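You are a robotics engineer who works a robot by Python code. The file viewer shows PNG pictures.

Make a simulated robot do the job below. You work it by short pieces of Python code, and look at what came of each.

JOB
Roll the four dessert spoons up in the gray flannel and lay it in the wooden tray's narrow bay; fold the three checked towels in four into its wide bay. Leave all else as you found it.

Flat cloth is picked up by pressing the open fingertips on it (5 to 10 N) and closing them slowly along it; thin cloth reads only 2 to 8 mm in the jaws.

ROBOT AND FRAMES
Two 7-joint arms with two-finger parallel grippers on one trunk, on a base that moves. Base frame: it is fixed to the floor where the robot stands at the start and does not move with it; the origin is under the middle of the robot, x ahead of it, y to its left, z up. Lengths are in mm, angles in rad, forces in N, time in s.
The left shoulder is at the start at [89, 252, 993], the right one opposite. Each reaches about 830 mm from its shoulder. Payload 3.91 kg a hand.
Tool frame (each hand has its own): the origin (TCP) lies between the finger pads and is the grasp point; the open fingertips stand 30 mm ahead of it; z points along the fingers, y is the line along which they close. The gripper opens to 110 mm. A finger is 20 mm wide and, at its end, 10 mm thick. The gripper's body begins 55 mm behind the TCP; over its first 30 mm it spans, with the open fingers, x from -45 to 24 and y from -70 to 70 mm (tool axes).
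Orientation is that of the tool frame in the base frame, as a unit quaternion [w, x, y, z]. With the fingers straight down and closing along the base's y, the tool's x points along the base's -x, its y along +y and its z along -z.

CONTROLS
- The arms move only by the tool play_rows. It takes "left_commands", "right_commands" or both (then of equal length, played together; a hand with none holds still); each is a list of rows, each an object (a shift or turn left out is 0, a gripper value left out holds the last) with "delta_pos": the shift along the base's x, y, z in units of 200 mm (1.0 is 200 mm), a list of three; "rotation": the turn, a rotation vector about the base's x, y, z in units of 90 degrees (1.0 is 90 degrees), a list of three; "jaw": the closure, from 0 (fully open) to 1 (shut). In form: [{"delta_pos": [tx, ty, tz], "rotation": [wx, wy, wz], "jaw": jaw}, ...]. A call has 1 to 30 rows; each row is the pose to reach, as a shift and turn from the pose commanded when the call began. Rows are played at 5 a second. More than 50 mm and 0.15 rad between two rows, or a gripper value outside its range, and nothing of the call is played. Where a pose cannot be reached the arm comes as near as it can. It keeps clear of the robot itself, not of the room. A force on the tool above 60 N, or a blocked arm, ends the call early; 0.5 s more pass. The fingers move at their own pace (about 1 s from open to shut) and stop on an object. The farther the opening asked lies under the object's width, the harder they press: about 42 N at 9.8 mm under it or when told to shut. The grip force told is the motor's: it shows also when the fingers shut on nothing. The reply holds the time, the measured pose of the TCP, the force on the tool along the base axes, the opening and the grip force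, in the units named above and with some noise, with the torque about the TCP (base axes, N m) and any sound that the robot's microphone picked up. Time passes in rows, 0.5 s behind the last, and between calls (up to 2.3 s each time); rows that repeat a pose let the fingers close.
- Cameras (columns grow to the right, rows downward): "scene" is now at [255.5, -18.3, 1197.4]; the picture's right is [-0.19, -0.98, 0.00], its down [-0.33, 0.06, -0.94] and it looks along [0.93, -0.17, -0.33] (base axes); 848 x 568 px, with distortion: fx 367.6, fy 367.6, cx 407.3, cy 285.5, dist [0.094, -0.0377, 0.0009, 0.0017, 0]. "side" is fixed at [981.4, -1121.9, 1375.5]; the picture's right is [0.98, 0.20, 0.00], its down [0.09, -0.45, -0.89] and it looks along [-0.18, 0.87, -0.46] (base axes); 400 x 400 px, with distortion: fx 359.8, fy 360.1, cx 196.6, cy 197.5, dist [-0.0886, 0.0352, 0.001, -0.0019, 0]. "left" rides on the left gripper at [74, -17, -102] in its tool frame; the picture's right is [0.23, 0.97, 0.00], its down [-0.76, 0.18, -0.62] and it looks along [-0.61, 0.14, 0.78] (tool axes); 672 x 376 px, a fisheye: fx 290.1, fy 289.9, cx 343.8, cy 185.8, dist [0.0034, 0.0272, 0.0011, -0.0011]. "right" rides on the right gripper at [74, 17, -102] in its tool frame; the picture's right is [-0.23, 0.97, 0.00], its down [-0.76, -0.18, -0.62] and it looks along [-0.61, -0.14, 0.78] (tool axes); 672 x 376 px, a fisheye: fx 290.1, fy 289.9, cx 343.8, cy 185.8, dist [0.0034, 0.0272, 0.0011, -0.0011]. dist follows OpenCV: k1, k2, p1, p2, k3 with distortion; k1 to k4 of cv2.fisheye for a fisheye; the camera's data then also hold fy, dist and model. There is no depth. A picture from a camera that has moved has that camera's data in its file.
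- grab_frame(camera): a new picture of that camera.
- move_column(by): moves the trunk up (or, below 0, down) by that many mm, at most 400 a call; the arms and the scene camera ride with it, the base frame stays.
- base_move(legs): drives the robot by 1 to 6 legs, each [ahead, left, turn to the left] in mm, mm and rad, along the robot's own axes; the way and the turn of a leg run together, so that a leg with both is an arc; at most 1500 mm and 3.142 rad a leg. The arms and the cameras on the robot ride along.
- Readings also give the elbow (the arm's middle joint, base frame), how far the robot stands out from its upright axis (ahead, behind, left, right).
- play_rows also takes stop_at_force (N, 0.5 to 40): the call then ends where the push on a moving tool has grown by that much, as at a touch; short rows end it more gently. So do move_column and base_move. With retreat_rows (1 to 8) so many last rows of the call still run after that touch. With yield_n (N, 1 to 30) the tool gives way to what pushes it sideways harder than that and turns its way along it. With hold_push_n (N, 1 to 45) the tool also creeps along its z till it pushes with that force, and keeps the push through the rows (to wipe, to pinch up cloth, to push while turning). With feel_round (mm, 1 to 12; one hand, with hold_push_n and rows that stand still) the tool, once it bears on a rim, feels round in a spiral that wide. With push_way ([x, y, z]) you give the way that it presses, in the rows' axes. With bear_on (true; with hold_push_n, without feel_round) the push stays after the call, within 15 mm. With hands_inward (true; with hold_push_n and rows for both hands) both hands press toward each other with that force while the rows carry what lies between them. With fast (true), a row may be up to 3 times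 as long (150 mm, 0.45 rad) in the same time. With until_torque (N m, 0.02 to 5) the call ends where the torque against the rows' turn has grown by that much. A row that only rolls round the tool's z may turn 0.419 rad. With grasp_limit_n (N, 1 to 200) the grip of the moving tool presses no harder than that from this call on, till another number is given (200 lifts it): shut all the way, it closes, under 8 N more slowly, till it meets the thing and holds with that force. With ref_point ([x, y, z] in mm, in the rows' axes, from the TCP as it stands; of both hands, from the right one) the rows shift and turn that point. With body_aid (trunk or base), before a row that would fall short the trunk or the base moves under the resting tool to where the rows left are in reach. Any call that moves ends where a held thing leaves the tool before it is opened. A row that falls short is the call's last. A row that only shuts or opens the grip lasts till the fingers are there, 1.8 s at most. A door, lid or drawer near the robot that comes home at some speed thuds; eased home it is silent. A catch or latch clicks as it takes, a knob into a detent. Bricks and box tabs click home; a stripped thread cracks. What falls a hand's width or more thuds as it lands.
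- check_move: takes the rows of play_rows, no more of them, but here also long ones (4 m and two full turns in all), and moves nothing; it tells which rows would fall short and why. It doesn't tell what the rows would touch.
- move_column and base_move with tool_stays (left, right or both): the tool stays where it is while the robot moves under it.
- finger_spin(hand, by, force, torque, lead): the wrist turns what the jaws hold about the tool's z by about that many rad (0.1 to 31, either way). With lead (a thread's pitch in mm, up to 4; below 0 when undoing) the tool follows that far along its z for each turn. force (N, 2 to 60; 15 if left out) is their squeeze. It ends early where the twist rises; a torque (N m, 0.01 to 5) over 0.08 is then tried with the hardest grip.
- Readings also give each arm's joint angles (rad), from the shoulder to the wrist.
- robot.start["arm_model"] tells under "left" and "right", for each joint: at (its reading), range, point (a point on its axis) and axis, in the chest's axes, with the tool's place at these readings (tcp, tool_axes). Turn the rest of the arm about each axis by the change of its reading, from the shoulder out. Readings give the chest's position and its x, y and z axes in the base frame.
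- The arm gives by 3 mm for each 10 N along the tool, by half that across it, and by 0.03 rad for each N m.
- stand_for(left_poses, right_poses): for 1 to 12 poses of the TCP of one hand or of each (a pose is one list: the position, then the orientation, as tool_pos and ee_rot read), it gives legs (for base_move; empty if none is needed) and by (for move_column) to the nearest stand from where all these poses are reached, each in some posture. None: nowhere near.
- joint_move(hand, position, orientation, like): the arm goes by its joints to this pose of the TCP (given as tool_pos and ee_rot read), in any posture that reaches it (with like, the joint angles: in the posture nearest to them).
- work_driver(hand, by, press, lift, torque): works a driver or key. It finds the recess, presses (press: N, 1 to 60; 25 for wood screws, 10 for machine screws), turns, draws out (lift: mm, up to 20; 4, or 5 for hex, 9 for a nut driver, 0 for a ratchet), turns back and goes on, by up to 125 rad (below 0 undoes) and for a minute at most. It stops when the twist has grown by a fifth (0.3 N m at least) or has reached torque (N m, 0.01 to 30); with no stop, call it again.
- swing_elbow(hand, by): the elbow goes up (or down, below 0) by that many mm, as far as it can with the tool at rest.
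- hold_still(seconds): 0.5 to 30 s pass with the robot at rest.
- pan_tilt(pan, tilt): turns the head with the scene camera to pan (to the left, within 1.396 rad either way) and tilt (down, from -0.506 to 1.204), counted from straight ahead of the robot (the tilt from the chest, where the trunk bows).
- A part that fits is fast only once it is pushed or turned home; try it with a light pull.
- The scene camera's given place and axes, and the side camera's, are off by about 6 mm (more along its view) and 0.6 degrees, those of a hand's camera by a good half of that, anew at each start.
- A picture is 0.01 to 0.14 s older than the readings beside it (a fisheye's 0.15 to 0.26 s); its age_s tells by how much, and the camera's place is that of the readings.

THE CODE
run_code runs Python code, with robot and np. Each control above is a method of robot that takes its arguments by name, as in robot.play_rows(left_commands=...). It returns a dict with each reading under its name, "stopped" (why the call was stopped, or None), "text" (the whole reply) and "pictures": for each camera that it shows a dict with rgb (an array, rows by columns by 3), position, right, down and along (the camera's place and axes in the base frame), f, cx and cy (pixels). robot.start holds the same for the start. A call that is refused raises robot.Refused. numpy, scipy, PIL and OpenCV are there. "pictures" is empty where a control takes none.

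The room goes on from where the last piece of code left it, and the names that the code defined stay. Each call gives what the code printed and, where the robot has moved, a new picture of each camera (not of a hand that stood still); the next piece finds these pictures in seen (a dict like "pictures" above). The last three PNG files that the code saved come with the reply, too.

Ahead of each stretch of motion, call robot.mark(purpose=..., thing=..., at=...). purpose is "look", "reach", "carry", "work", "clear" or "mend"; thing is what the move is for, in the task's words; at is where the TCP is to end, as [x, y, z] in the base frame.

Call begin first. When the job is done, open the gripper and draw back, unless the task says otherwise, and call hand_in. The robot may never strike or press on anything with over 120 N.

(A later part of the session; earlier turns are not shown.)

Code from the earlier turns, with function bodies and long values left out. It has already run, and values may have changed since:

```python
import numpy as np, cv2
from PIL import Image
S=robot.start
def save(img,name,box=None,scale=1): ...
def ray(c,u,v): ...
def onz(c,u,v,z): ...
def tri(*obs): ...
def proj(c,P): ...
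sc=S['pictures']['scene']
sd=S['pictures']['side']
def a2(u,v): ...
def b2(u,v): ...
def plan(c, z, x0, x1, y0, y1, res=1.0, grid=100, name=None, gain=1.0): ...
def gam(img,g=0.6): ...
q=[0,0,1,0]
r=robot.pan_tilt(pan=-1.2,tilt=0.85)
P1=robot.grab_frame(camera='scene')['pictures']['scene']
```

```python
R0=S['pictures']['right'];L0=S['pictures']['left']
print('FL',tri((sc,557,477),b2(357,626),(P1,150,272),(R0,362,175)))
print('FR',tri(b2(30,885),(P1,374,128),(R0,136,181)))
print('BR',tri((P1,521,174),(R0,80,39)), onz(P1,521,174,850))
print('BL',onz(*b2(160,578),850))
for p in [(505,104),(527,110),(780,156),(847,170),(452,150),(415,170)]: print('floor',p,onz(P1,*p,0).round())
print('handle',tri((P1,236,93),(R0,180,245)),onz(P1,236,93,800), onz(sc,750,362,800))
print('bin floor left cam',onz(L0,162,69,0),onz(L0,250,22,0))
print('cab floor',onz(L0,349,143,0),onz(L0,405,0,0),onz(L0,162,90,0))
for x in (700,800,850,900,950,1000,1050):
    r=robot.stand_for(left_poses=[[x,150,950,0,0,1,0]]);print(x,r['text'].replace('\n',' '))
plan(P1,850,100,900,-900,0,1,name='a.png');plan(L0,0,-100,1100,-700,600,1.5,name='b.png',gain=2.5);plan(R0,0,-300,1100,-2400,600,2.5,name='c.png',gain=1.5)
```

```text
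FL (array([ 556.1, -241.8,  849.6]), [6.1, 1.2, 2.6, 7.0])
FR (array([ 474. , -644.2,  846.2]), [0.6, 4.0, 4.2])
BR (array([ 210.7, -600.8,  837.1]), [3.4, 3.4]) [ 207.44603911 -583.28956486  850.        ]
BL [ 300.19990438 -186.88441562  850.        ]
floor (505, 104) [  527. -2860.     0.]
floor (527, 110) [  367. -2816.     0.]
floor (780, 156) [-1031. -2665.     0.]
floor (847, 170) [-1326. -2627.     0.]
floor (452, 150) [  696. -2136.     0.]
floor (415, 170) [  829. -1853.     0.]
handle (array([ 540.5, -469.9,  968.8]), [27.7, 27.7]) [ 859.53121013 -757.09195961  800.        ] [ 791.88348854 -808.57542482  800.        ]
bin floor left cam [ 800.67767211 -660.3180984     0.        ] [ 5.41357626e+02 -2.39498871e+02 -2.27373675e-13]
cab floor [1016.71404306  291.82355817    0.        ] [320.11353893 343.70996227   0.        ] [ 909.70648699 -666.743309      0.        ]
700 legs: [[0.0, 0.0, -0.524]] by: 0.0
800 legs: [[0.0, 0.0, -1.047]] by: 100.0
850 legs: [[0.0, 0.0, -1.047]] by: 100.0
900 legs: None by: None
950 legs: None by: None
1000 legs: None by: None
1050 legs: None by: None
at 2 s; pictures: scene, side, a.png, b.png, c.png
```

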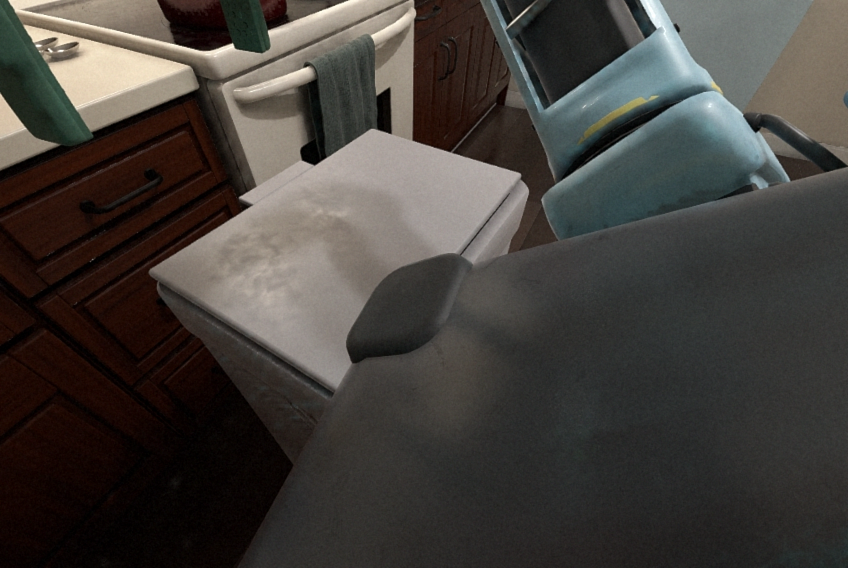

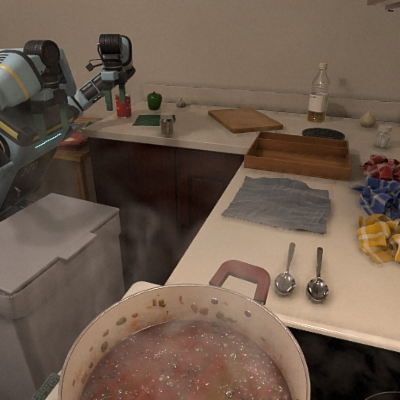

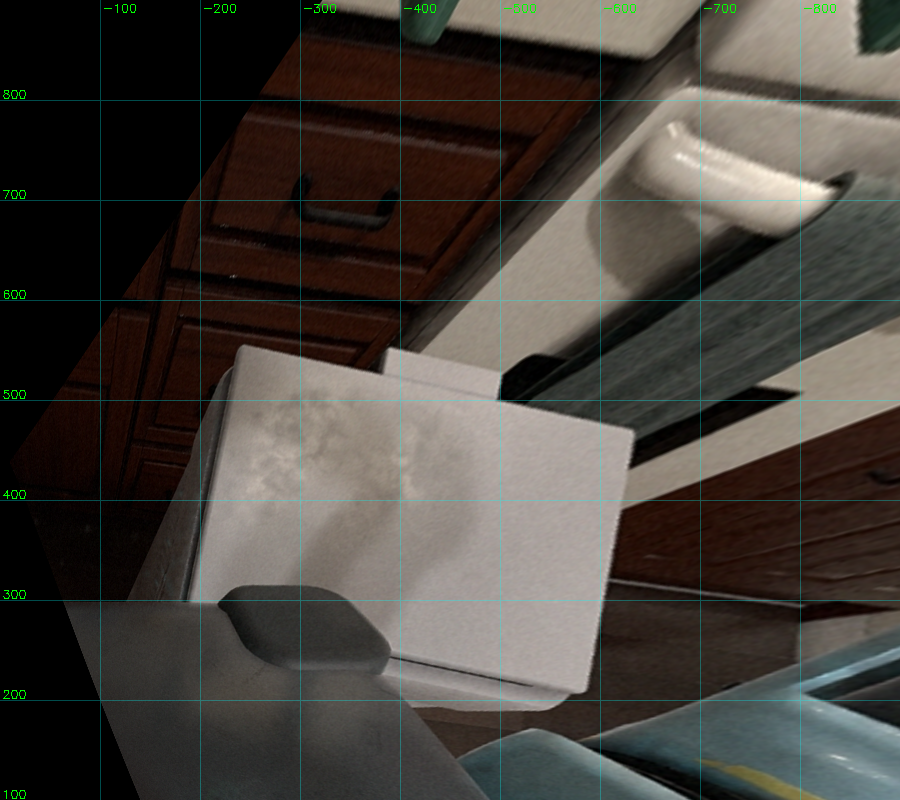

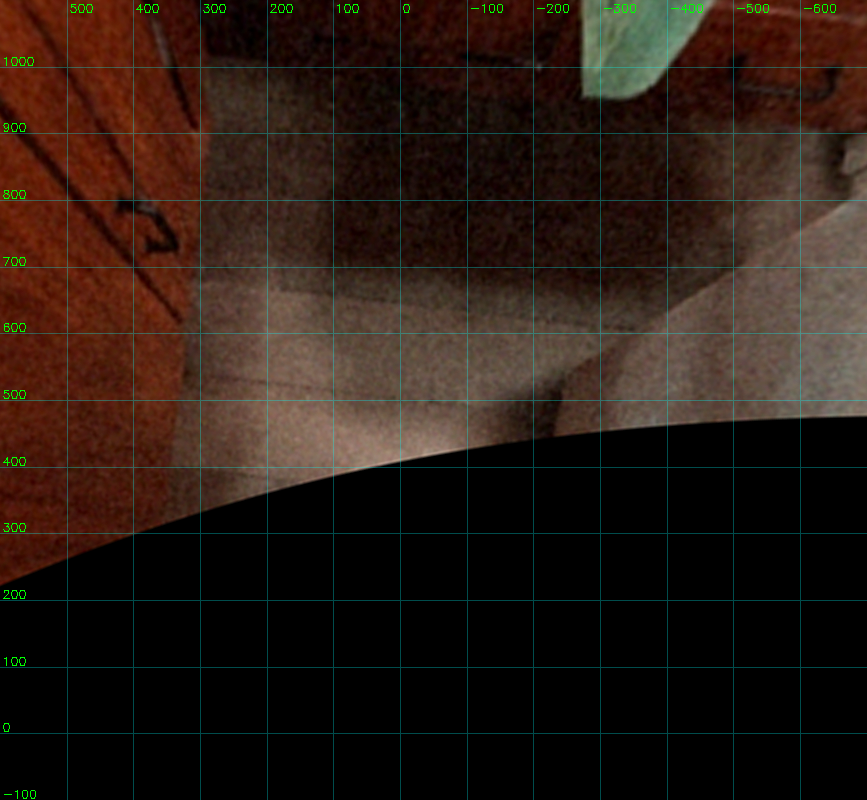

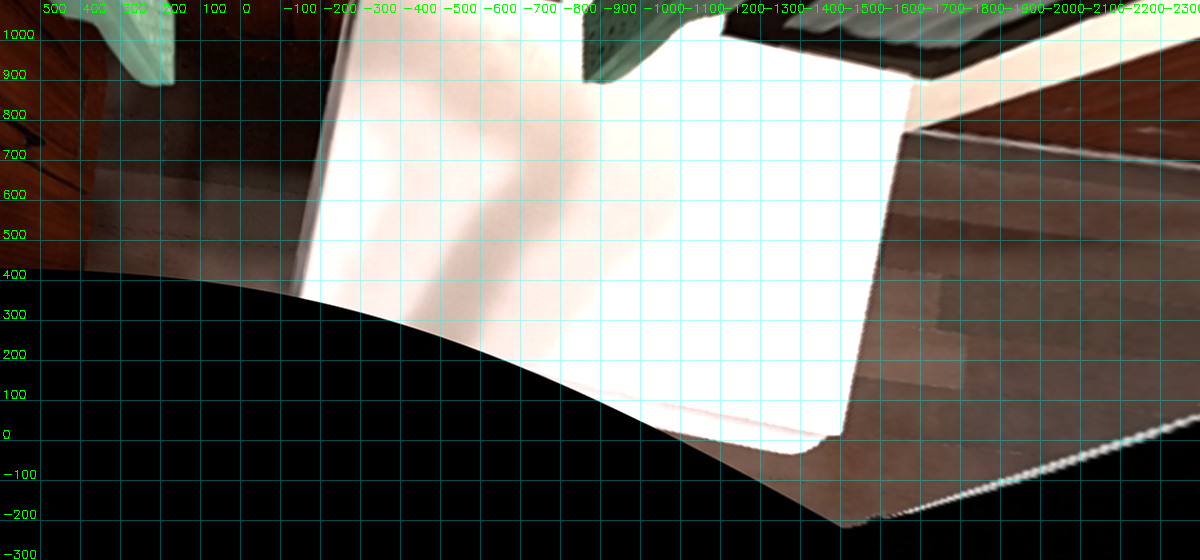

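```python
from scipy.spatial.transform import Rotation as Rot, Slerp
from scipy.optimize import least_squares
AM=S['arm_model']
def q2R(q): return Rot.from_quat([q[1],q[2],q[3],q[0]]).as_matrix()
def R2q(R):
    q=Rot.from_matrix(R).as_quat();return [float(q[3]),float(q[0]),float(q[1]),float(q[2])]
def rv(v): return Rot.from_rotvec(v).as_matrix()
def Rz(a): return rv([0,0,a])
def Ry(a): return rv([0,a,0])
def Rx(a): return rv([a,0,0])
def unit(v): v=np.array(v,float);return v/np.linalg.norm(v)
def rod(a,t):
    K=np.array([[0,-a[2],a[1]],[a[2],0,-a[0]],[-a[1],a[0],0]]);return np.eye(3)+np.sin(t)*K+(1-np.cos(t))*K@K
AMn={h:dict(at=np.array(m['at']),pt=np.array(m['point']),ax=np.array([unit(a) for a in m['axis']]),tcp=np.array(m['tcp']),R=np.array(m['tool_axes']).T,rg=np.array(m['range'])) for h,m in AM.items()}
def fk(h,q,chest,full=False):
    m=AMn[h];R=np.eye(3);t=np.zeros(3);pts=[];axs=[]
    C,Cp=chest
    for i in range(7):
        pts.append(C@(R@m['pt'][i]+t)+Cp);axs.append(C@R@m['ax'][i])
        Ri=rod(m['ax'][i],q[i]-m['at'][i]);ti=m['pt'][i]-Ri@m['pt'][i]
        t=R@ti+t;R=R@Ri
    p=C@(R@m['tcp']+t)+Cp;Rt=C@R@m['R']
    return (p,Rt,np.array(pts),np.array(axs)) if full else (p,Rt)
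def chest_of(r): return (np.array(r['chest axes']).T,np.array(r['chest position']))
def ik(h,p,R,chest,q0,it=60,margin=0.03):
    q=np.array(q0,float);rg=AMn[h]['rg'];p=np.array(p,float)
    for k in range(it):
        pp,RR,pts,axs=fk(h,q,chest,True)
        e=np.r_[(p-pp)/300,Rot.from_matrix(R@RR.T).as_rotvec()]
        if np.linalg.norm(e)<1e-3: break
        J=np.r_[np.cross(axs,pp-pts).T/300,axs.T]
        act=np.ones(7)
        for _ in range(3):
            Ja=J*act
            dq=Ja.T@np.linalg.solve(Ja@Ja.T+0.003*np.eye(6),e)
            bad=((q<=rg[:,0]+margin+1e-6)&(dq<0))|((q>=rg[:,1]-margin-1e-6)&(dq>0))
            if not bad.any(): break
            act[bad]=0
        s=max(1,np.abs(dq).max()/0.3);q=np.clip(q+dq/s,rg[:,0]+margin,rg[:,1]-margin)
    pp,RR,pts,axs=fk(h,q,chest,True)
    return q,np.linalg.norm(p-pp),np.linalg.norm(Rot.from_matrix(R@RR.T).as_rotvec()),pts
ch=chest_of(S)
for h in ('left','right'):
    p,R,pts,axs=fk(h,S[h+'_joint angles'],ch,True);print(p.round(1),R.round(2),pts.round())
RD=np.array([[-1,0,0],[0,1,0],[0,0,-1.]])
BH=-0.205;BC=np.array([375,-413,0.]);bf=Rz(BH)@[1,0,0];bl=Rz(BH)@[0,1,0]
def side_R(h,tilt,flip=False,head=BH):
    # fingers point inward (tilt from straight down), jaws along the bin's side
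    s=1 if h=='left' else -1
    R=Rz(head)@Rx(-s*tilt)@Rz(s*np.pi/2*(1 if flip else -1))@RD
    return R
for flip in (False,True):
  for tilt in (0.5,0.8,1.2):
    out=[]
    for h,s in (('left',1),('right',-1)):
        R=side_R(h,tilt,flip,0)
        q,ep,er,pts=ik(h,[540,s*230,800],R,ch,S[h+'_joint angles'],200)
        out.append((h,R[:,2].round(2),R[:,0].round(2),q.round(2),round(ep,1),round(er,2),pts[3].round()))
    print(flip,tilt);[print('  ',o) for o in out]
for flip in (False,True):
    L=list(BC+bl*230+[0,0,800])+R2q(side_R('left',.8,flip));Rr=list(BC-bl*230+[0,0,800])+R2q(side_R('right',.8,flip))
    print(robot.stand_for(left_poses=[L],right_poses=[Rr])['text'])
```

```text
[ 415.1  129.  1103.9] [[-1.   -0.    0.  ]
 [-0.    1.   -0.01]
 [-0.   -0.01 -1.  ]] [[  89.  182.  993.]
 [  89.  252.  993.]
 [ 157.  304. 1044.]
 [ 327.  401. 1175.]
 [ 370.  322. 1225.]
 [ 415.  130. 1294.]
 [ 415.  130. 1239.]]
[ 372.6 -222.2 1104.4] [[-1.  0.  0.]
 [ 0.  1.  0.]
 [-0.  0. -1.]] [[  89. -182.  993.]
 [  89. -252.  993.]
 [ 143. -326. 1034.]
 [ 282. -478. 1146.]
 [ 325. -406. 1205.]
 [ 372. -223. 1294.]
 [ 372. -223. 1239.]]
False 0.5
   ('left', array([ 0.  , -0.48, -0.88]), array([-0.  ,  0.88, -0.48]), array([ 2.94,  0.72, -2.54,  2.26, -1.79,  0.48, -2.97]), np.float64(85.5), np.float64(0.38), array([ 299.,  460., 1150.]))
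   ('right', array([ 0.  ,  0.48, -0.88]), array([-0.  , -0.88, -0.48]), array([ 2.94,  0.72, -2.54,  2.26, -1.79,  0.48, -2.97]), np.float64(85.5), np.float64(0.38), array([ 299., -460., 1150.]))
False 0.8
   ('left', array([ 0.  , -0.72, -0.7 ]), array([-0.  ,  0.7 , -0.72]), array([ 2.94,  0.86, -2.54,  2.28, -1.83,  0.28, -2.97]), np.float64(99.5), np.float64(0.42), array([ 277.,  492., 1130.]))
   ('right', array([ 0.  ,  0.72, -0.7 ]), array([-0.  , -0.7 , -0.72]), array([ 2.94,  0.86, -2.54,  2.28, -1.83,  0.28, -2.97]), np.float64(99.6), np.float64(0.42), array([ 277., -492., 1130.]))
False 1.2
   ('left', array([ 0.  , -0.93, -0.36]), array([-0.  ,  0.36, -0.93]), array([ 2.55,  0.86, -2.54,  1.56, -2.83, -0.98, -2.17]), np.float64(6.3), np.float64(0.03), array([ 313.,  494., 1048.]))
   ('right', array([ 0.  ,  0.93, -0.36]), array([-0.  , -0.36, -0.93]), array([ 2.54,  0.86, -2.54,  1.56, -2.83, -0.98, -2.17]), np.float64(6.3), np.float64(0.03), array([ 313., -494., 1047.]))
True 0.5
   ('left', array([ 0.  , -0.48, -0.88]), array([-0.  , -0.88,  0.48]), array([ 2.32,  0.97, -1.81,  1.75, -1.13,  1.09, -0.93]), np.float64(0.0), np.float64(0.0), array([ 300.,  510., 1011.]))
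   ('right', array([ 0.  ,  0.48, -0.88]), array([-0.  ,  0.88,  0.48]), array([ 2.27,  0.98, -1.75,  1.75, -1.16,  1.12, -0.92]), np.float64(0.0), np.float64(0.0), array([ 300., -511., 1004.]))
True 0.8
   ('left', array([ 0.  , -0.72, -0.7 ]), array([-0.  , -0.7 ,  0.72]), array([ 2.18,  1.05, -1.72,  1.69, -0.86,  1.  , -1.21]), np.float64(0.0), np.float64(0.0), array([281., 526., 984.]))
   ('right', array([ 0.  ,  0.72, -0.7 ]), array([-0.  ,  0.7 ,  0.72]), array([ 2.16,  1.05, -1.69,  1.69, -0.87,  1.  , -1.2 ]), np.float64(0.0), np.float64(0.0), array([ 280., -526.,  981.]))
True 1.2
   ('left', array([ 0.  , -0.93, -0.36]), array([-0.  , -0.36,  0.93]), array([ 1.95,  1.07, -1.59,  1.58, -0.42,  1.  , -1.63]), np.float64(0.0), np.float64(0.0), array([268., 530., 946.]))
   ('right', array([ 0.  ,  0.93, -0.36]), array([-0.  ,  0.36,  0.93]), array([ 1.96,  1.07, -1.61,  1.58, -0.41,  1.  , -1.63]), np.float64(0.1), np.float64(0.0), array([ 268., -530.,  948.]))
legs: [[0.0, -75.0, 0.0]]
by: 0.0
legs: [[0.0, -75.0, 0.0]]
by: 0.0
at 2 s; pictures: scene, side
```

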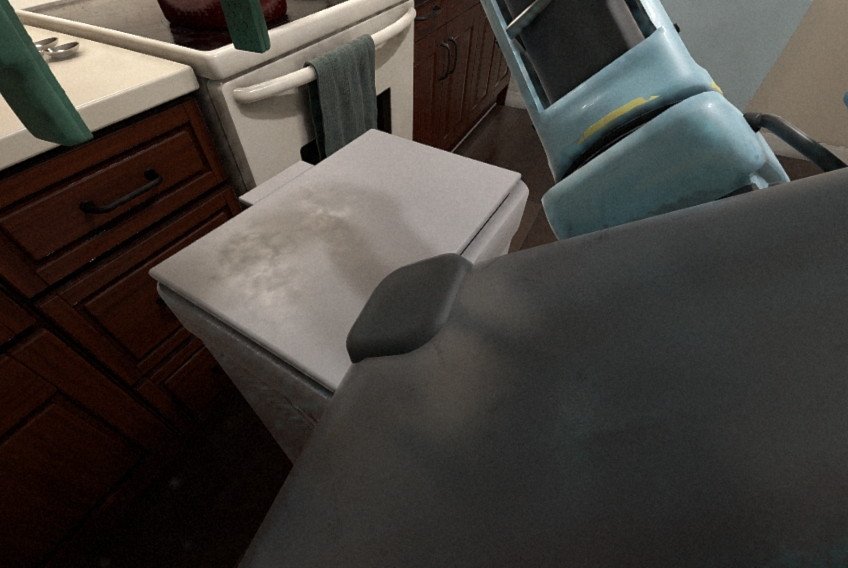

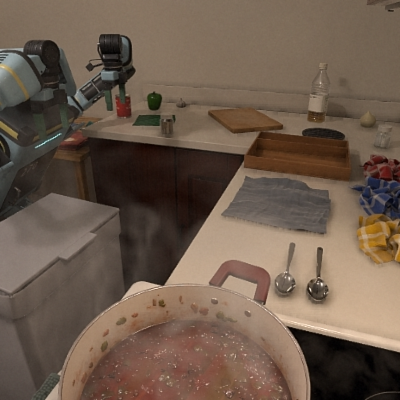

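```python
def probe(X,Y,th):
    ch0=chest_of(S);Ls=[];Rs=[]
    for h,lst in (('left',Ls),('right',Rs)):
        for q in ([2.2,0.3,0,0.5,0,0,0],[2.2,1.5,0,0.4,0,0,0],[-0.8,0.6,0,0.3,0,0,0],[1.9,0.0,0,0.4,0,0,0]):
            p,R=fk(h,q,ch0)
            lst.append([float(v) for v in Rz(th)@p+[X,Y,0]]+R2q(Rz(th)@R))
    r=robot.stand_for(left_poses=Ls,right_poses=Rs)
    return r['text'].replace('\n',' ')
for s in [(0,0,0),(-150,-300,0),(-150,-300,-.205),(-300,-300,-.2),(-220,-750,-.2),(-350,-750,-.2),(-450,0,0)]:
    print(s,probe(*s))
```

```text
(0, 0, 0) legs: None by: None
(-150, -300, 0) legs: None by: None
(-150, -300, -0.205) legs: None by: None
(-300, -300, -0.2) legs: None by: None
(-220, -750, -0.2) legs: None by: None
(-350, -750, -0.2) legs: None by: None
(-450, 0, 0) legs: None by: None
at 2 s; pictures: scene, side
```

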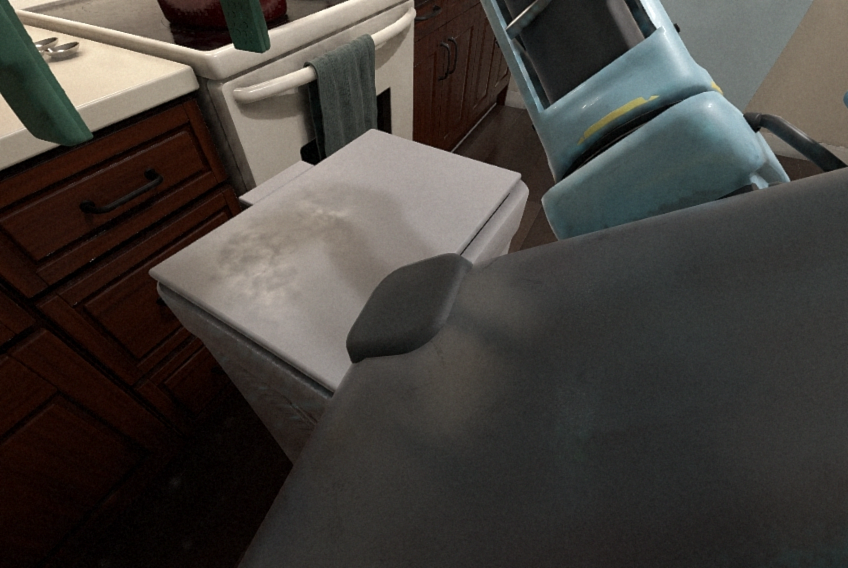

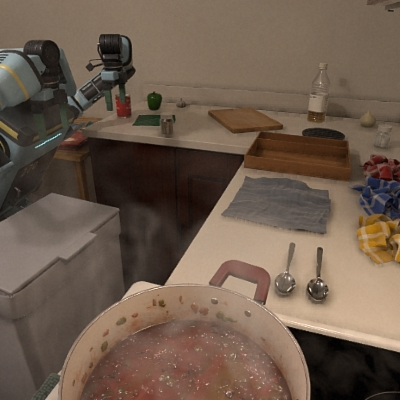

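```python
def probe(X,Y,th):
    ch0=chest_of(S);Ls=[];Rs=[]
    for h,lst in (('left',Ls),('right',Rs)):
        for q in ([2.2,0.3,-1.4,1.0,0,0,0],[2.2,1.7,-1.4,1.0,0,0,0],[-0.5,0.9,0,1.0,0,0,0]):
            p,R=fk(h,q,ch0)
            lst.append([float(v) for v in Rz(th)@p+[X,Y,0]]+R2q(Rz(th)@R))
    r=robot.stand_for(left_poses=Ls,right_poses=Rs)
    return r['text'].replace('\n',' ')
for s in [(0,0,0),(-150,-300,0),(-300,-300,0),(-220,-750,0),(-350,-750,0)]:
    print(s,probe(*s))
```

```text
(0, 0, 0) legs: [] by: -100.0
(-150, -300, 0) legs: [[-75.0, -300.0, 0.0]] by: -100.0
(-300, -300, 0) legs: [[-225.0, -300.0, 0.0]] by: -100.0
(-220, -750, 0) legs: [[-150.0, -750.0, 0.0]] by: -100.0
(-350, -750, 0) legs: [[-300.0, -750.0, 0.0]] by: -100.0
at 2 s; pictures: scene, side
```

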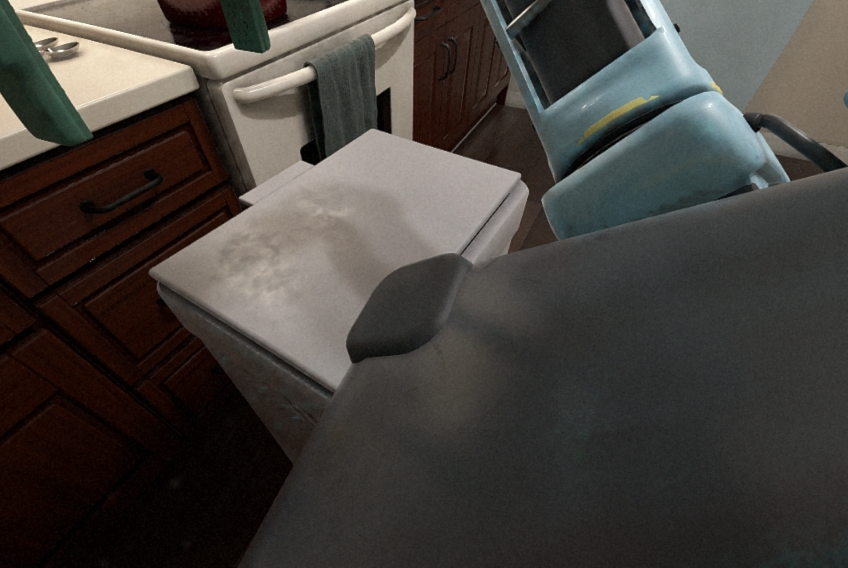

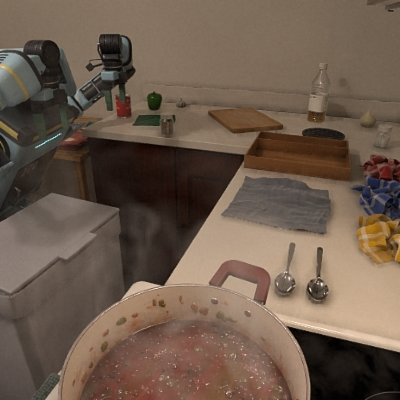

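```python
ST=dict(S);CMD={}
def upd(r,reset=True):
    global ST
    for k,v in r.items():
        if k!='pictures': ST[k]=v
    if reset:
        for h in ('left','right'):
            if h+'_tool_pos' in r: CMD[h]=(np.array(r[h+'_tool_pos'],float),q2R(r[h+'_ee_rot']))
    return r
upd(S)
def brief(r=None,hands=('left','right')):
    r=r or ST
    print('t',r.get('time_s'),'stopped:',r.get('stopped'))
    for h in hands:
        if h+'_tool_pos' not in r: continue
        R=q2R(r[h+'_ee_rot'])
        print(' ',h,'pos',r[h+'_tool_pos'],'z',R[:,2].round(2),'y',R[:,1].round(2),'F',r[h+'_contact_force'],'open',r[h+'_opening'],'grip',r[h+'_finger_force'],'q',np.round(r[h+'_joint angles'],2).tolist(),'elb',r[h+'_elbow'])
    known=('time_s','left_','right_','trunk travel','robot x','stands out','chest ','head pan')
    for l in r.get('text','').split('\n'):
        if l and not l.startswith(known): print('  >>',l)
def leg_to(frm,to):
    th=to[2]-frm[2];d=Rz(-frm[2])[:2,:2]@(np.array(to[:2])-np.array(frm[:2]))
    if abs(th)>1e-4:
        V=np.array([[np.sin(th),-(1-np.cos(th))],[1-np.cos(th),np.sin(th)]])/th;d=np.linalg.solve(V,d)
    return [float(d[0]),float(d[1]),float(th)]
def drive(*tos,**kw):
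    cur=ST['robot x, y, heading'];legs=[]
    for t in tos: legs.append(leg_to(cur,t));cur=t
    r=upd(robot.base_move(legs=legs,**kw));print('base',r['robot x, y, heading'],'chest',r['chest position'],r['stands out']);brief(r);return r
def tcp_after(h,to):
    b=ST['robot x, y, heading'];p=np.array(ST[h+'_tool_pos'])-[b[0],b[1],0]
    return (Rz(to[2]-b[2])@p+[to[0],to[1],0]).round().tolist()
def cam(n): return robot.grab_frame(camera=n)['pictures'][n]
def mark(p,t,at): robot.mark(purpose=p,thing=t,at=[round(float(v),1) for v in at])
B1=[*(BC-520*bf)[:2],BH]
mark('reach','bin that blocks the way to the counter',tcp_after('right',B1))
upd(robot.pan_tilt(pan=0,tilt=0.62))
drive(B1)
P2=cam('scene');plan(P2,850,100,900,-900,0,1,name='a.png')
```

```text
base [-130.2, -308.9, -0.204] chest [-61.3, -323.3, 1005.3] [460.0, 320.0, 470.0, 550.0]
t 7.7 stopped: None
  left pos [300.3, -266.0, 1103.6] z [ 0.   -0.01 -1.  ] y [ 0.2   0.98 -0.01] F [0.1, 0.0, 0.3] open 110.0 grip 0.1 q [2.84, 0.55, -1.43, 1.74, -0.92, 1.9, -1.8] elb [268.1, 18.0, 1175.0]
  right pos [187.4, -601.2, 1104.4] z [ 0.  0. -1.] y [0.2  0.98 0.  ] F [-0.3, -0.1, -0.5] open 110.0 grip 0.0 q [2.84, 0.83, -1.35, 1.93, -0.86, 2.0, -1.82] elb [46.9, -834.0, 1146.1]
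at 8 s; pictures: scene, right, left, side, a.png
```

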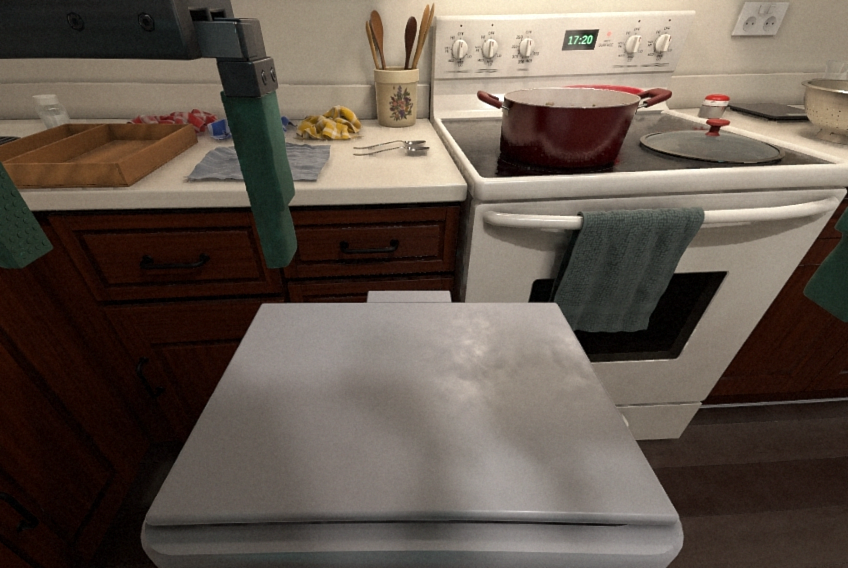

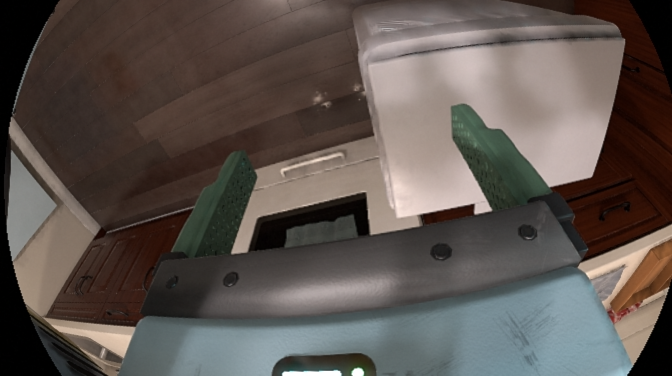

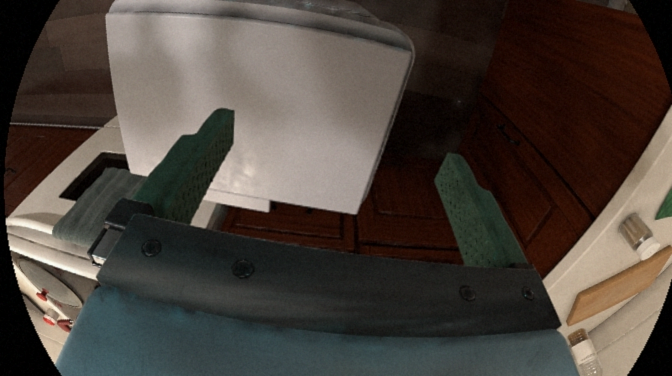

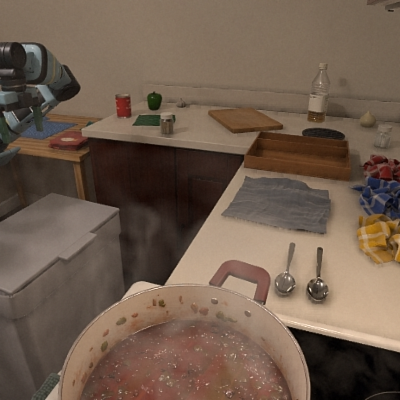

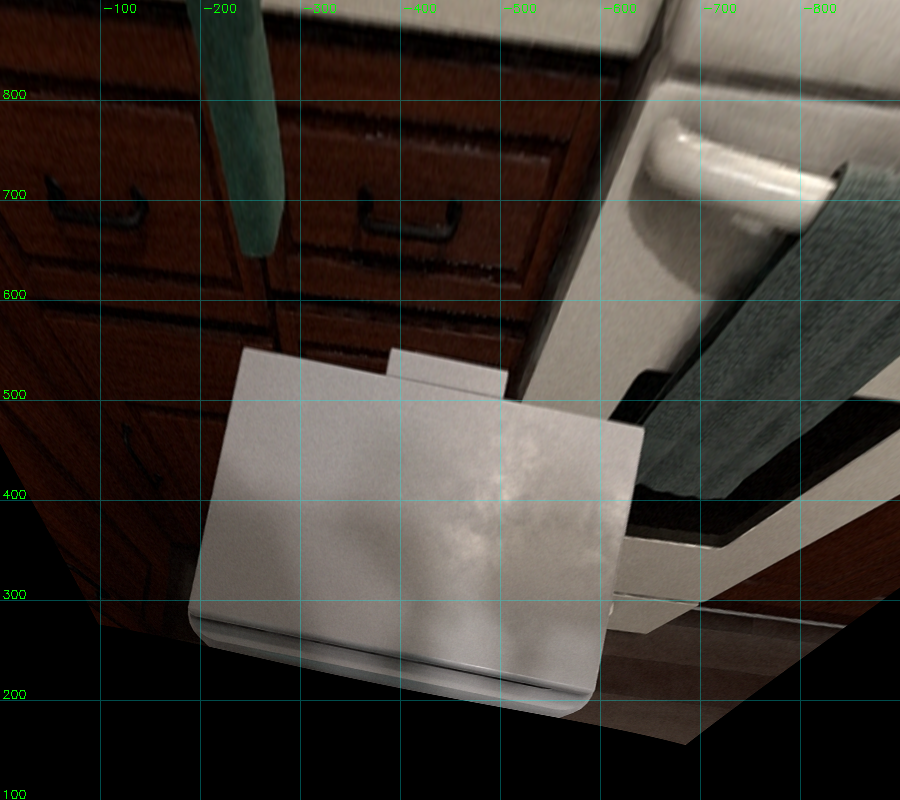

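```python
JAW={'left':0.0,'right':0.0}
def jw(op): return float(np.clip(1-op/110.,0,1))
def ang(Ra,Rb): return np.linalg.norm(Rot.from_matrix(Rb@Ra.T).as_rotvec())
def slerp(Ra,Rb,s): return rv(Rot.from_matrix(Rb@Ra.T).as_rotvec()*s)@Ra
def W(p=None,R=None,j=None): return (None if p is None else np.array(p,float),R,j)
def mkpath(paths,v=40,w=0.13,blend=0.35,ease=True,start=None):
    """paths: {hand:[W,...]} equal counts. returns {hand:[(p,R,jaw),...]} one per row"""
    full={}
    for h,ws in paths.items():
        p,R=(start or CMD)[h][:2];j=JAW[h] if not(start and len(start[h])>2) else start[h][2];l=[(p,R,j)]
        for a in ws:
            p=p if a[0] is None else a[0];R=R if a[1] is None else a[1];j=j if a[2] is None else a[2];l.append((p,R,j))
        full[h]=l
    n=len(next(iter(full.values())))-1
    def lin(a,b,s): return (a[0]+(b[0]-a[0])*s,slerp(a[1],b[1],s),a[2]+(b[2]-a[2])*s)
    cost=[max(max(np.linalg.norm(l[i+1][0]-l[i][0])/v,ang(l[i][1],l[i+1][1])/w,1e-3) for l in full.values()) for i in range(n)]
    T=np.r_[0,np.cumsum(cost)]
    rad=[0]+[blend*min(cost[i-1],cost[i]) for i in range(1,n)]+[0]
    def at(l,t):
        for i in range(1,n):
            if rad[i]>1e-6 and abs(t-T[i])<rad[i]:
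                s=(t-T[i]+rad[i])/(2*rad[i]);a=lin(l[i],l[i-1],rad[i]/cost[i-1]);b=lin(l[i],l[i+1],rad[i]/cost[i])
                return lin(lin(a,l[i],s),lin(l[i],b,s),s)
        i=min(max(np.searchsorted(T,t)-1,0),n-1);return lin(l[i],l[i+1],min(1,(t-T[i])/cost[i]))
    if ease and T[-1]>1.2:
        N=int(np.ceil(T[-1]+1.0));st=np.ones(N);st[0]=.5;st[-1]=.5;ts=np.cumsum(st)/st.sum()*T[-1]
    else:
        N=max(1,int(np.ceil(T[-1]-1e-6)));ts=np.arange(1,N+1)/N*T[-1]
    return {h:[at(l,t) for t in ts] for h,l in full.items()}
def torows(h,poses):
    p0,R0=CMD[h]
    return [{'delta_pos':((p-p0)/200).tolist(),'rotation':(Rot.from_matrix(R@R0.T).as_rotvec()/(np.pi/2)).tolist(),'jaw':float(np.clip(j,0,1))} for p,R,j in poses]
def check(P,maxn=30):
    n=len(next(iter(P.values())));idx=np.unique(np.round(np.linspace(0,n-1,min(n,maxn))).astype(int))
    r=robot.check_move(**{h+'_commands':torows(h,[l[i] for i in idx]) for h,l in P.items()});print('check',n,'rows:',r['text']);return r
def play(P,quiet=False,**kw):
    n=len(next(iter(P.values())));k=int(np.ceil(n/30));cuts=np.round(np.linspace(0,n,k+1)).astype(int)
    for a,b in zip(cuts[:-1],cuts[1:]):
        r=robot.play_rows(**{h+'_commands':torows(h,l[a:b]) for h,l in P.items()},**kw);upd(r,False)
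        soft=any(x in kw for x in ('hold_push_n','yield_n','ref_point','body_aid'))
        for h,l in P.items():
            pm=np.array(r[h+'_tool_pos']);Rm=q2R(r[h+'_ee_rot'])
            if r['stopped'] or soft or np.linalg.norm(pm-l[b-1][0])>8:
                if not(r['stopped'] or soft): print('!! off by',h,(pm-l[b-1][0]).round(1))
                CMD[h]=(pm,Rm)
            else: CMD[h]=(l[b-1][0],l[b-1][1])
            JAW[h]=l[b-1][2]
        if r['stopped']: break
    if not quiet or r['stopped']: brief(r,tuple(P))
    return r
def go(left=None,right=None,v=40,w=0.13,blend=0.35,ease=True,hold=0,dry=False,quiet=False,**kw):
    paths={h:x for h,x in (('left',left),('right',right)) if x}
    P=mkpath(paths,v,w,blend,ease)
    for h in P: P[h]+= [P[h][-1]]*hold
    if dry: check(P);simul(P);return P
    return play(P,quiet,**kw)
def simul(P,every=0):
    ch=chest_of(ST)
    for h,l in P.items():
        q=np.array(ST[h+'_joint angles']);worst=0;E=[]
        for i,(p,R,j) in enumerate(l):
            q,ep,er,pts=ik(h,p,R,ch,q);worst=max(worst,ep+er*200);E.append(pts[3])
        E=np.array(E);print(' sim',h,'worst',round(worst,1),'q end',q.round(2).tolist(),'elbow end',pts[3].round(),'elbow box',E.min(0).round(),E.max(0).round())
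def still(h,n=1,j=None): return [(CMD[h][0],CMD[h][1],JAW[h] if j is None else j)]*n
BC=np.array([371,-415,0.]);BH=-0.197;bf=Rz(BH)@[1,0,0];bl=Rz(BH)@[0,1,0];Z=np.array([0,0,1.])
RL=side_R('left',1.2,True,BH);RR=side_R('right',1.2,True,BH)
wl=[W(BC+bl*290+Z*930,slerp(CMD['left'][1],RL,.75)),W(BC+bl*275+Z*790,RL),W(BC+bl*250+Z*745)]
wr=[W(BC-bl*290+Z*930,slerp(CMD['right'][1],RR,.75)),W(BC-bl*275+Z*790,RR),W(BC-bl*250+Z*745)]
P=go(wl,wr,dry=True)
save(gam(seen['side']['rgb']),'a.png',(0,180,160,400),5)
sd2=seen['side']
print(proj(sd2,[[478,-648,850],[478,-648,770],[478,-648,745]]))
```

```text
check 17 rows: every row is in reach
 sim left worst 0.3 q end [1.88, 1.12, -1.68, 1.59, -0.35, 0.97, -1.8] elbow end [223. 167. 935.] elbow box [210.  28. 935.] [ 273.  182. 1166.]
 sim right worst 0.1 q end [1.88, 1.11, -1.68, 1.56, -0.35, 1.0, -1.81] elbow end [   9. -885.  936.] elbow box [  -8. -894.  936.] [  44. -838. 1141.]
[[  9.85348814 295.05099689]
 [ 18.85671816 322.23893027]
 [ 21.51925862 330.18458604]]
at 8 s; pictures: scene, side, a.png
```

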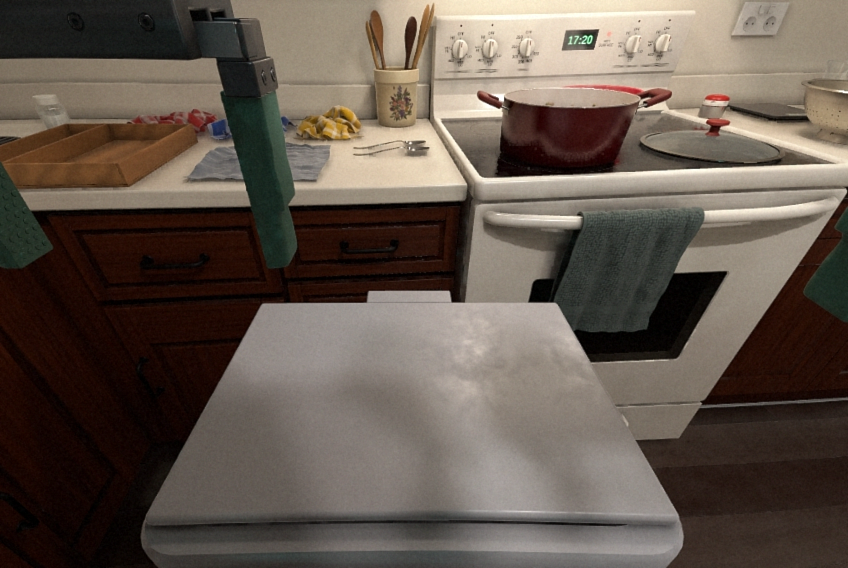

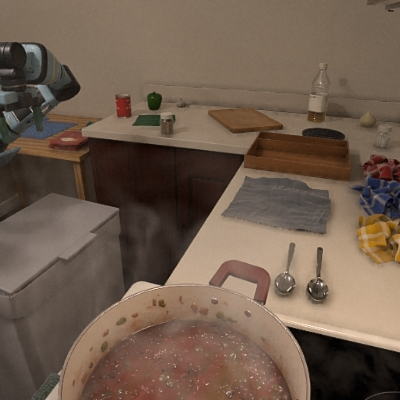

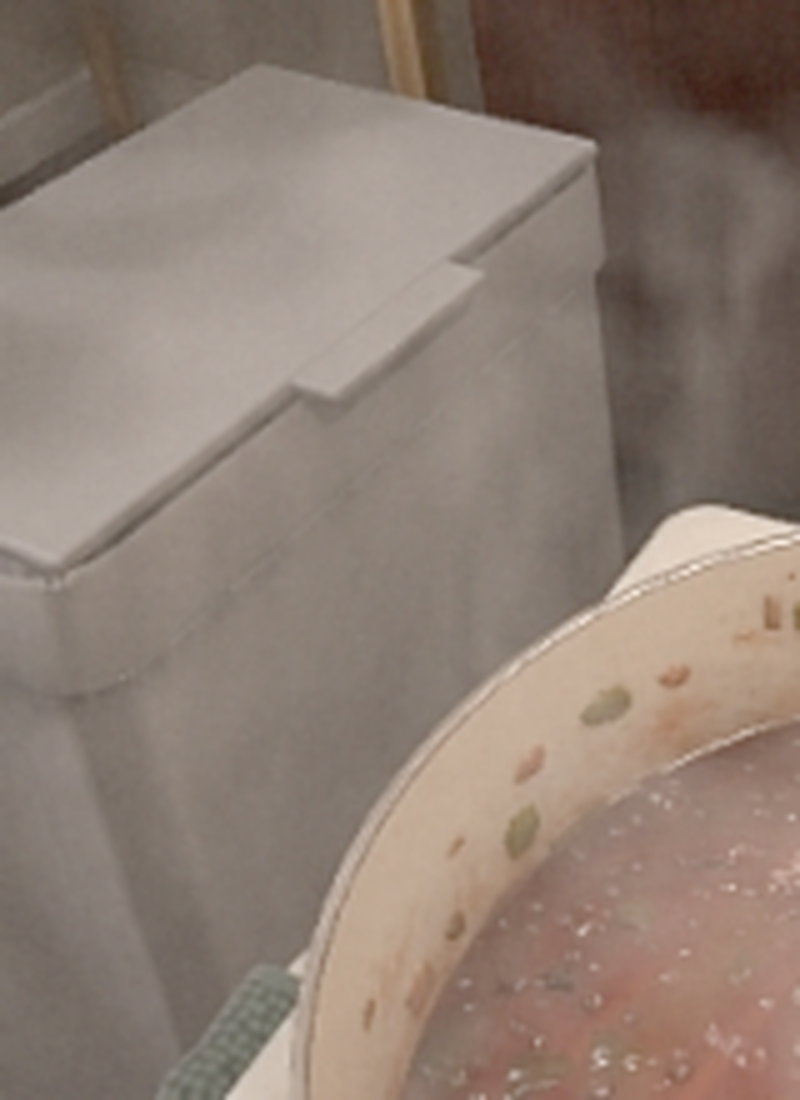

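```python
mark('reach','bin that blocks the way to the counter',BC-bl*250+Z*745)
r=go(wl,wr,hold=1)
```

```text
t 11.6 stopped: None
  left pos [419.1, -171.1, 745.0] z [-0.18 -0.91 -0.36] y [-0.98  0.19 -0.  ] F [1.8, -0.7, 1.0] open 110.0 grip 0.1 q [1.87, 1.12, -1.67, 1.6, -0.36, 0.96, -1.8] elb [222.1, 167.2, 935.0]
  right pos [321.3, -660.9, 744.6] z [ 0.18  0.91 -0.36] y [ 0.98 -0.2   0.  ] F [1.1, -2.6, 0.5] open 110.0 grip 0.1 q [1.86, 1.11, -1.66, 1.56, -0.36, 1.0, -1.81] elb [7.0, -886.2, 932.9]
  >> left joints allow a turn about the tool's z of: [1.396, -5.236]
  >> right joints allow a turn about the tool's z of: [5.236, -1.396]
at 12 s; pictures: scene, right, left, side
```

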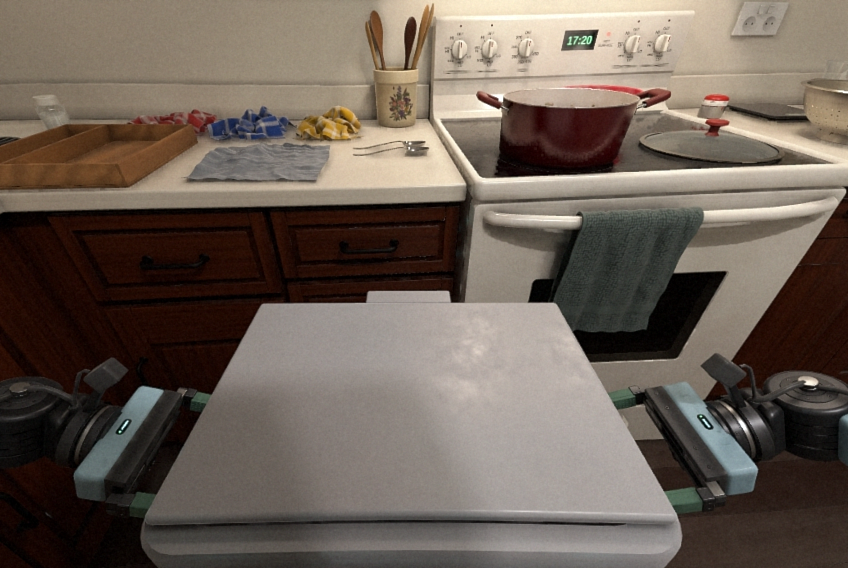

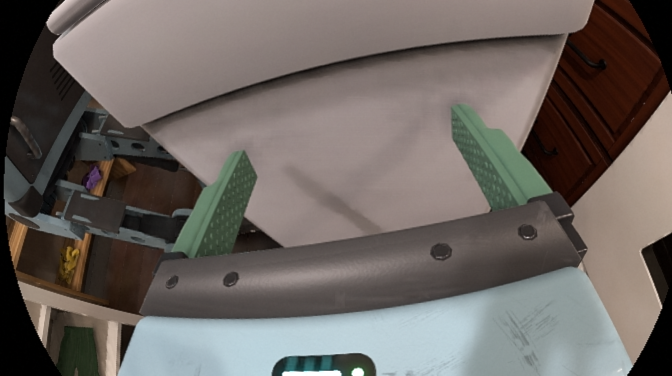

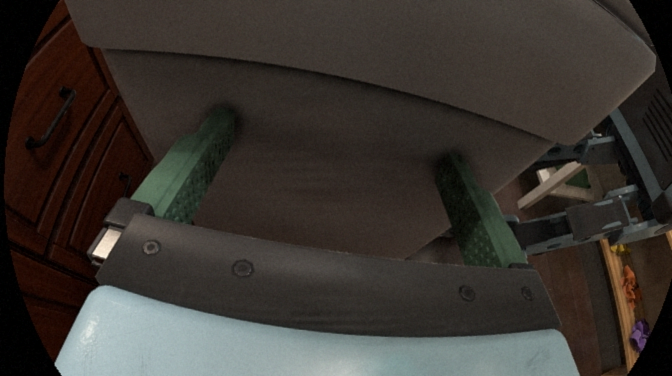

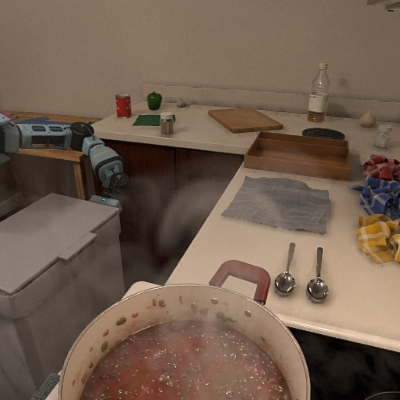

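```python
F0={h:np.array(ST[h+'_contact_force']) for h in ('left','right')}
def midref(): return ((CMD['left'][0]-CMD['right'][0])/2).tolist()
mark('reach','bin that blocks the way to the counter',BC-bl*232+Z*745)
r=play({'left':still('left',10),'right':still('right',10)},hold_push_n=32,hands_inward=True,ref_point=midref())
print(np.linalg.norm(CMD['left'][0]-CMD['right'][0]),(CMD['left'][0]+CMD['right'][0])/2)
```

```text
t 13.8 stopped: None
  left pos [419.7, -175.2, 744.8] z [-0.17 -0.91 -0.38] y [-0.98  0.19 -0.01] F [8.4, 34.0, 0.4] open 110.0 grip 0.1 q [1.87, 1.11, -1.67, 1.61, -0.38, 0.94, -1.78] elb [223.0, 166.0, 935.0]
  right pos [324.1, -653.2, 744.8] z [ 0.18  0.91 -0.37] y [ 0.98 -0.2  -0.  ] F [-4.6, -31.0, -0.1] open 110.0 grip 0.1 q [1.86, 1.1, -1.65, 1.58, -0.38, 0.98, -1.78] elb [9.9, -885.0, 933.1]
  >> left joints allow a turn about the tool's z of: [1.396, -5.236]
  >> right joints allow a turn about the tool's z of: [5.236, -1.396]
487.4662654994703 [ 371.9 -414.2  744.8]
at 14 s; pictures: scene, right, left, side
```

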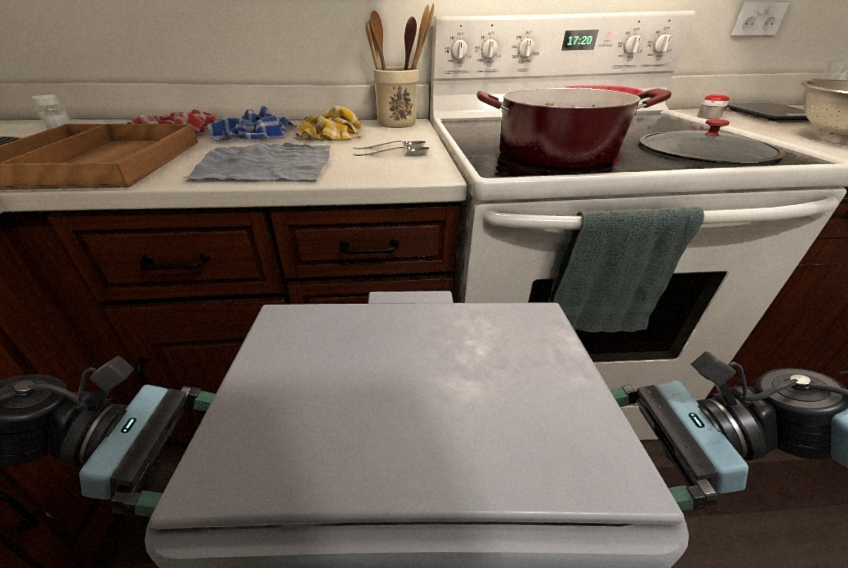

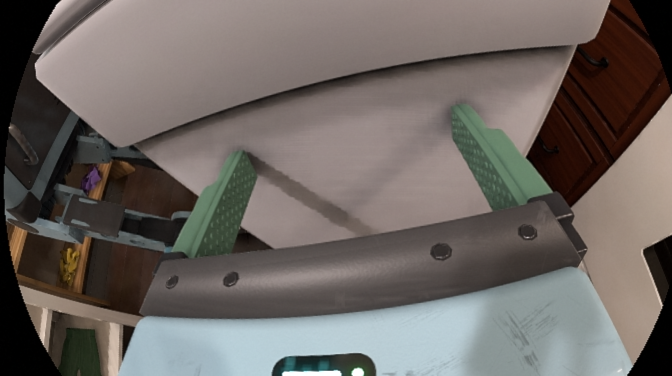

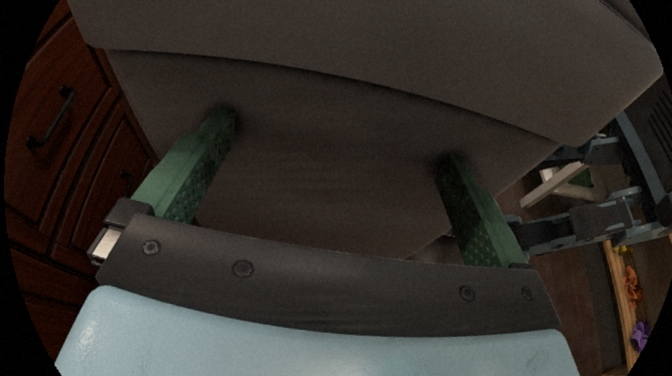

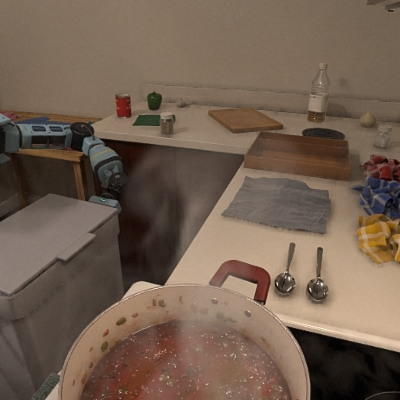

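```python
def both_shift(d,n,hold=2,force=32):
    rows=[{'delta_pos':(np.array(d)*(i+1)/n/200).tolist()} for i in range(n)];rows+=[rows[-1]]*hold
    r=upd(robot.play_rows(left_commands=rows,right_commands=rows,hold_push_n=force,hands_inward=True,ref_point=midref()));brief(r);return r
BINHOLD=(CMD['left'][0].copy(),CMD['right'][0].copy(),list(ST['robot x, y, heading']))
mark('carry','bin that blocks the way to the counter',CMD['right'][0]+Z*22)
r=both_shift([0,0,22],5)
P3=cam('scene')
print(onz(P3,263,304,850),onz(P3,559,304,850))
```

```text
t 15.4 stopped: None
  left pos [419.5, -175.2, 766.9] z [-0.17 -0.91 -0.37] y [-0.98  0.19 -0.01] F [8.3, 32.4, 0.4] open 110.0 grip 0.0 q [1.91, 1.14, -1.66, 1.64, -0.39, 0.95, -1.72] elb [220.1, 171.1, 944.0]
  right pos [324.3, -653.3, 766.6] z [ 0.19  0.91 -0.37] y [ 0.98 -0.2  -0.  ] F [-4.6, -30.2, -0.2] open 110.0 grip 0.0 q [1.9, 1.12, -1.64, 1.61, -0.4, 0.98, -1.72] elb [5.2, -887.9, 940.7]
  >> left joints allow a turn about the tool's z of: [1.396, -5.236]
  >> right joints allow a turn about the tool's z of: [5.236, -1.396]
[ 550.66128041 -245.66950581  850.        ] [ 468.05892631 -647.3848661   850.        ]
at 15 s; pictures: scene, right, left, side
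```

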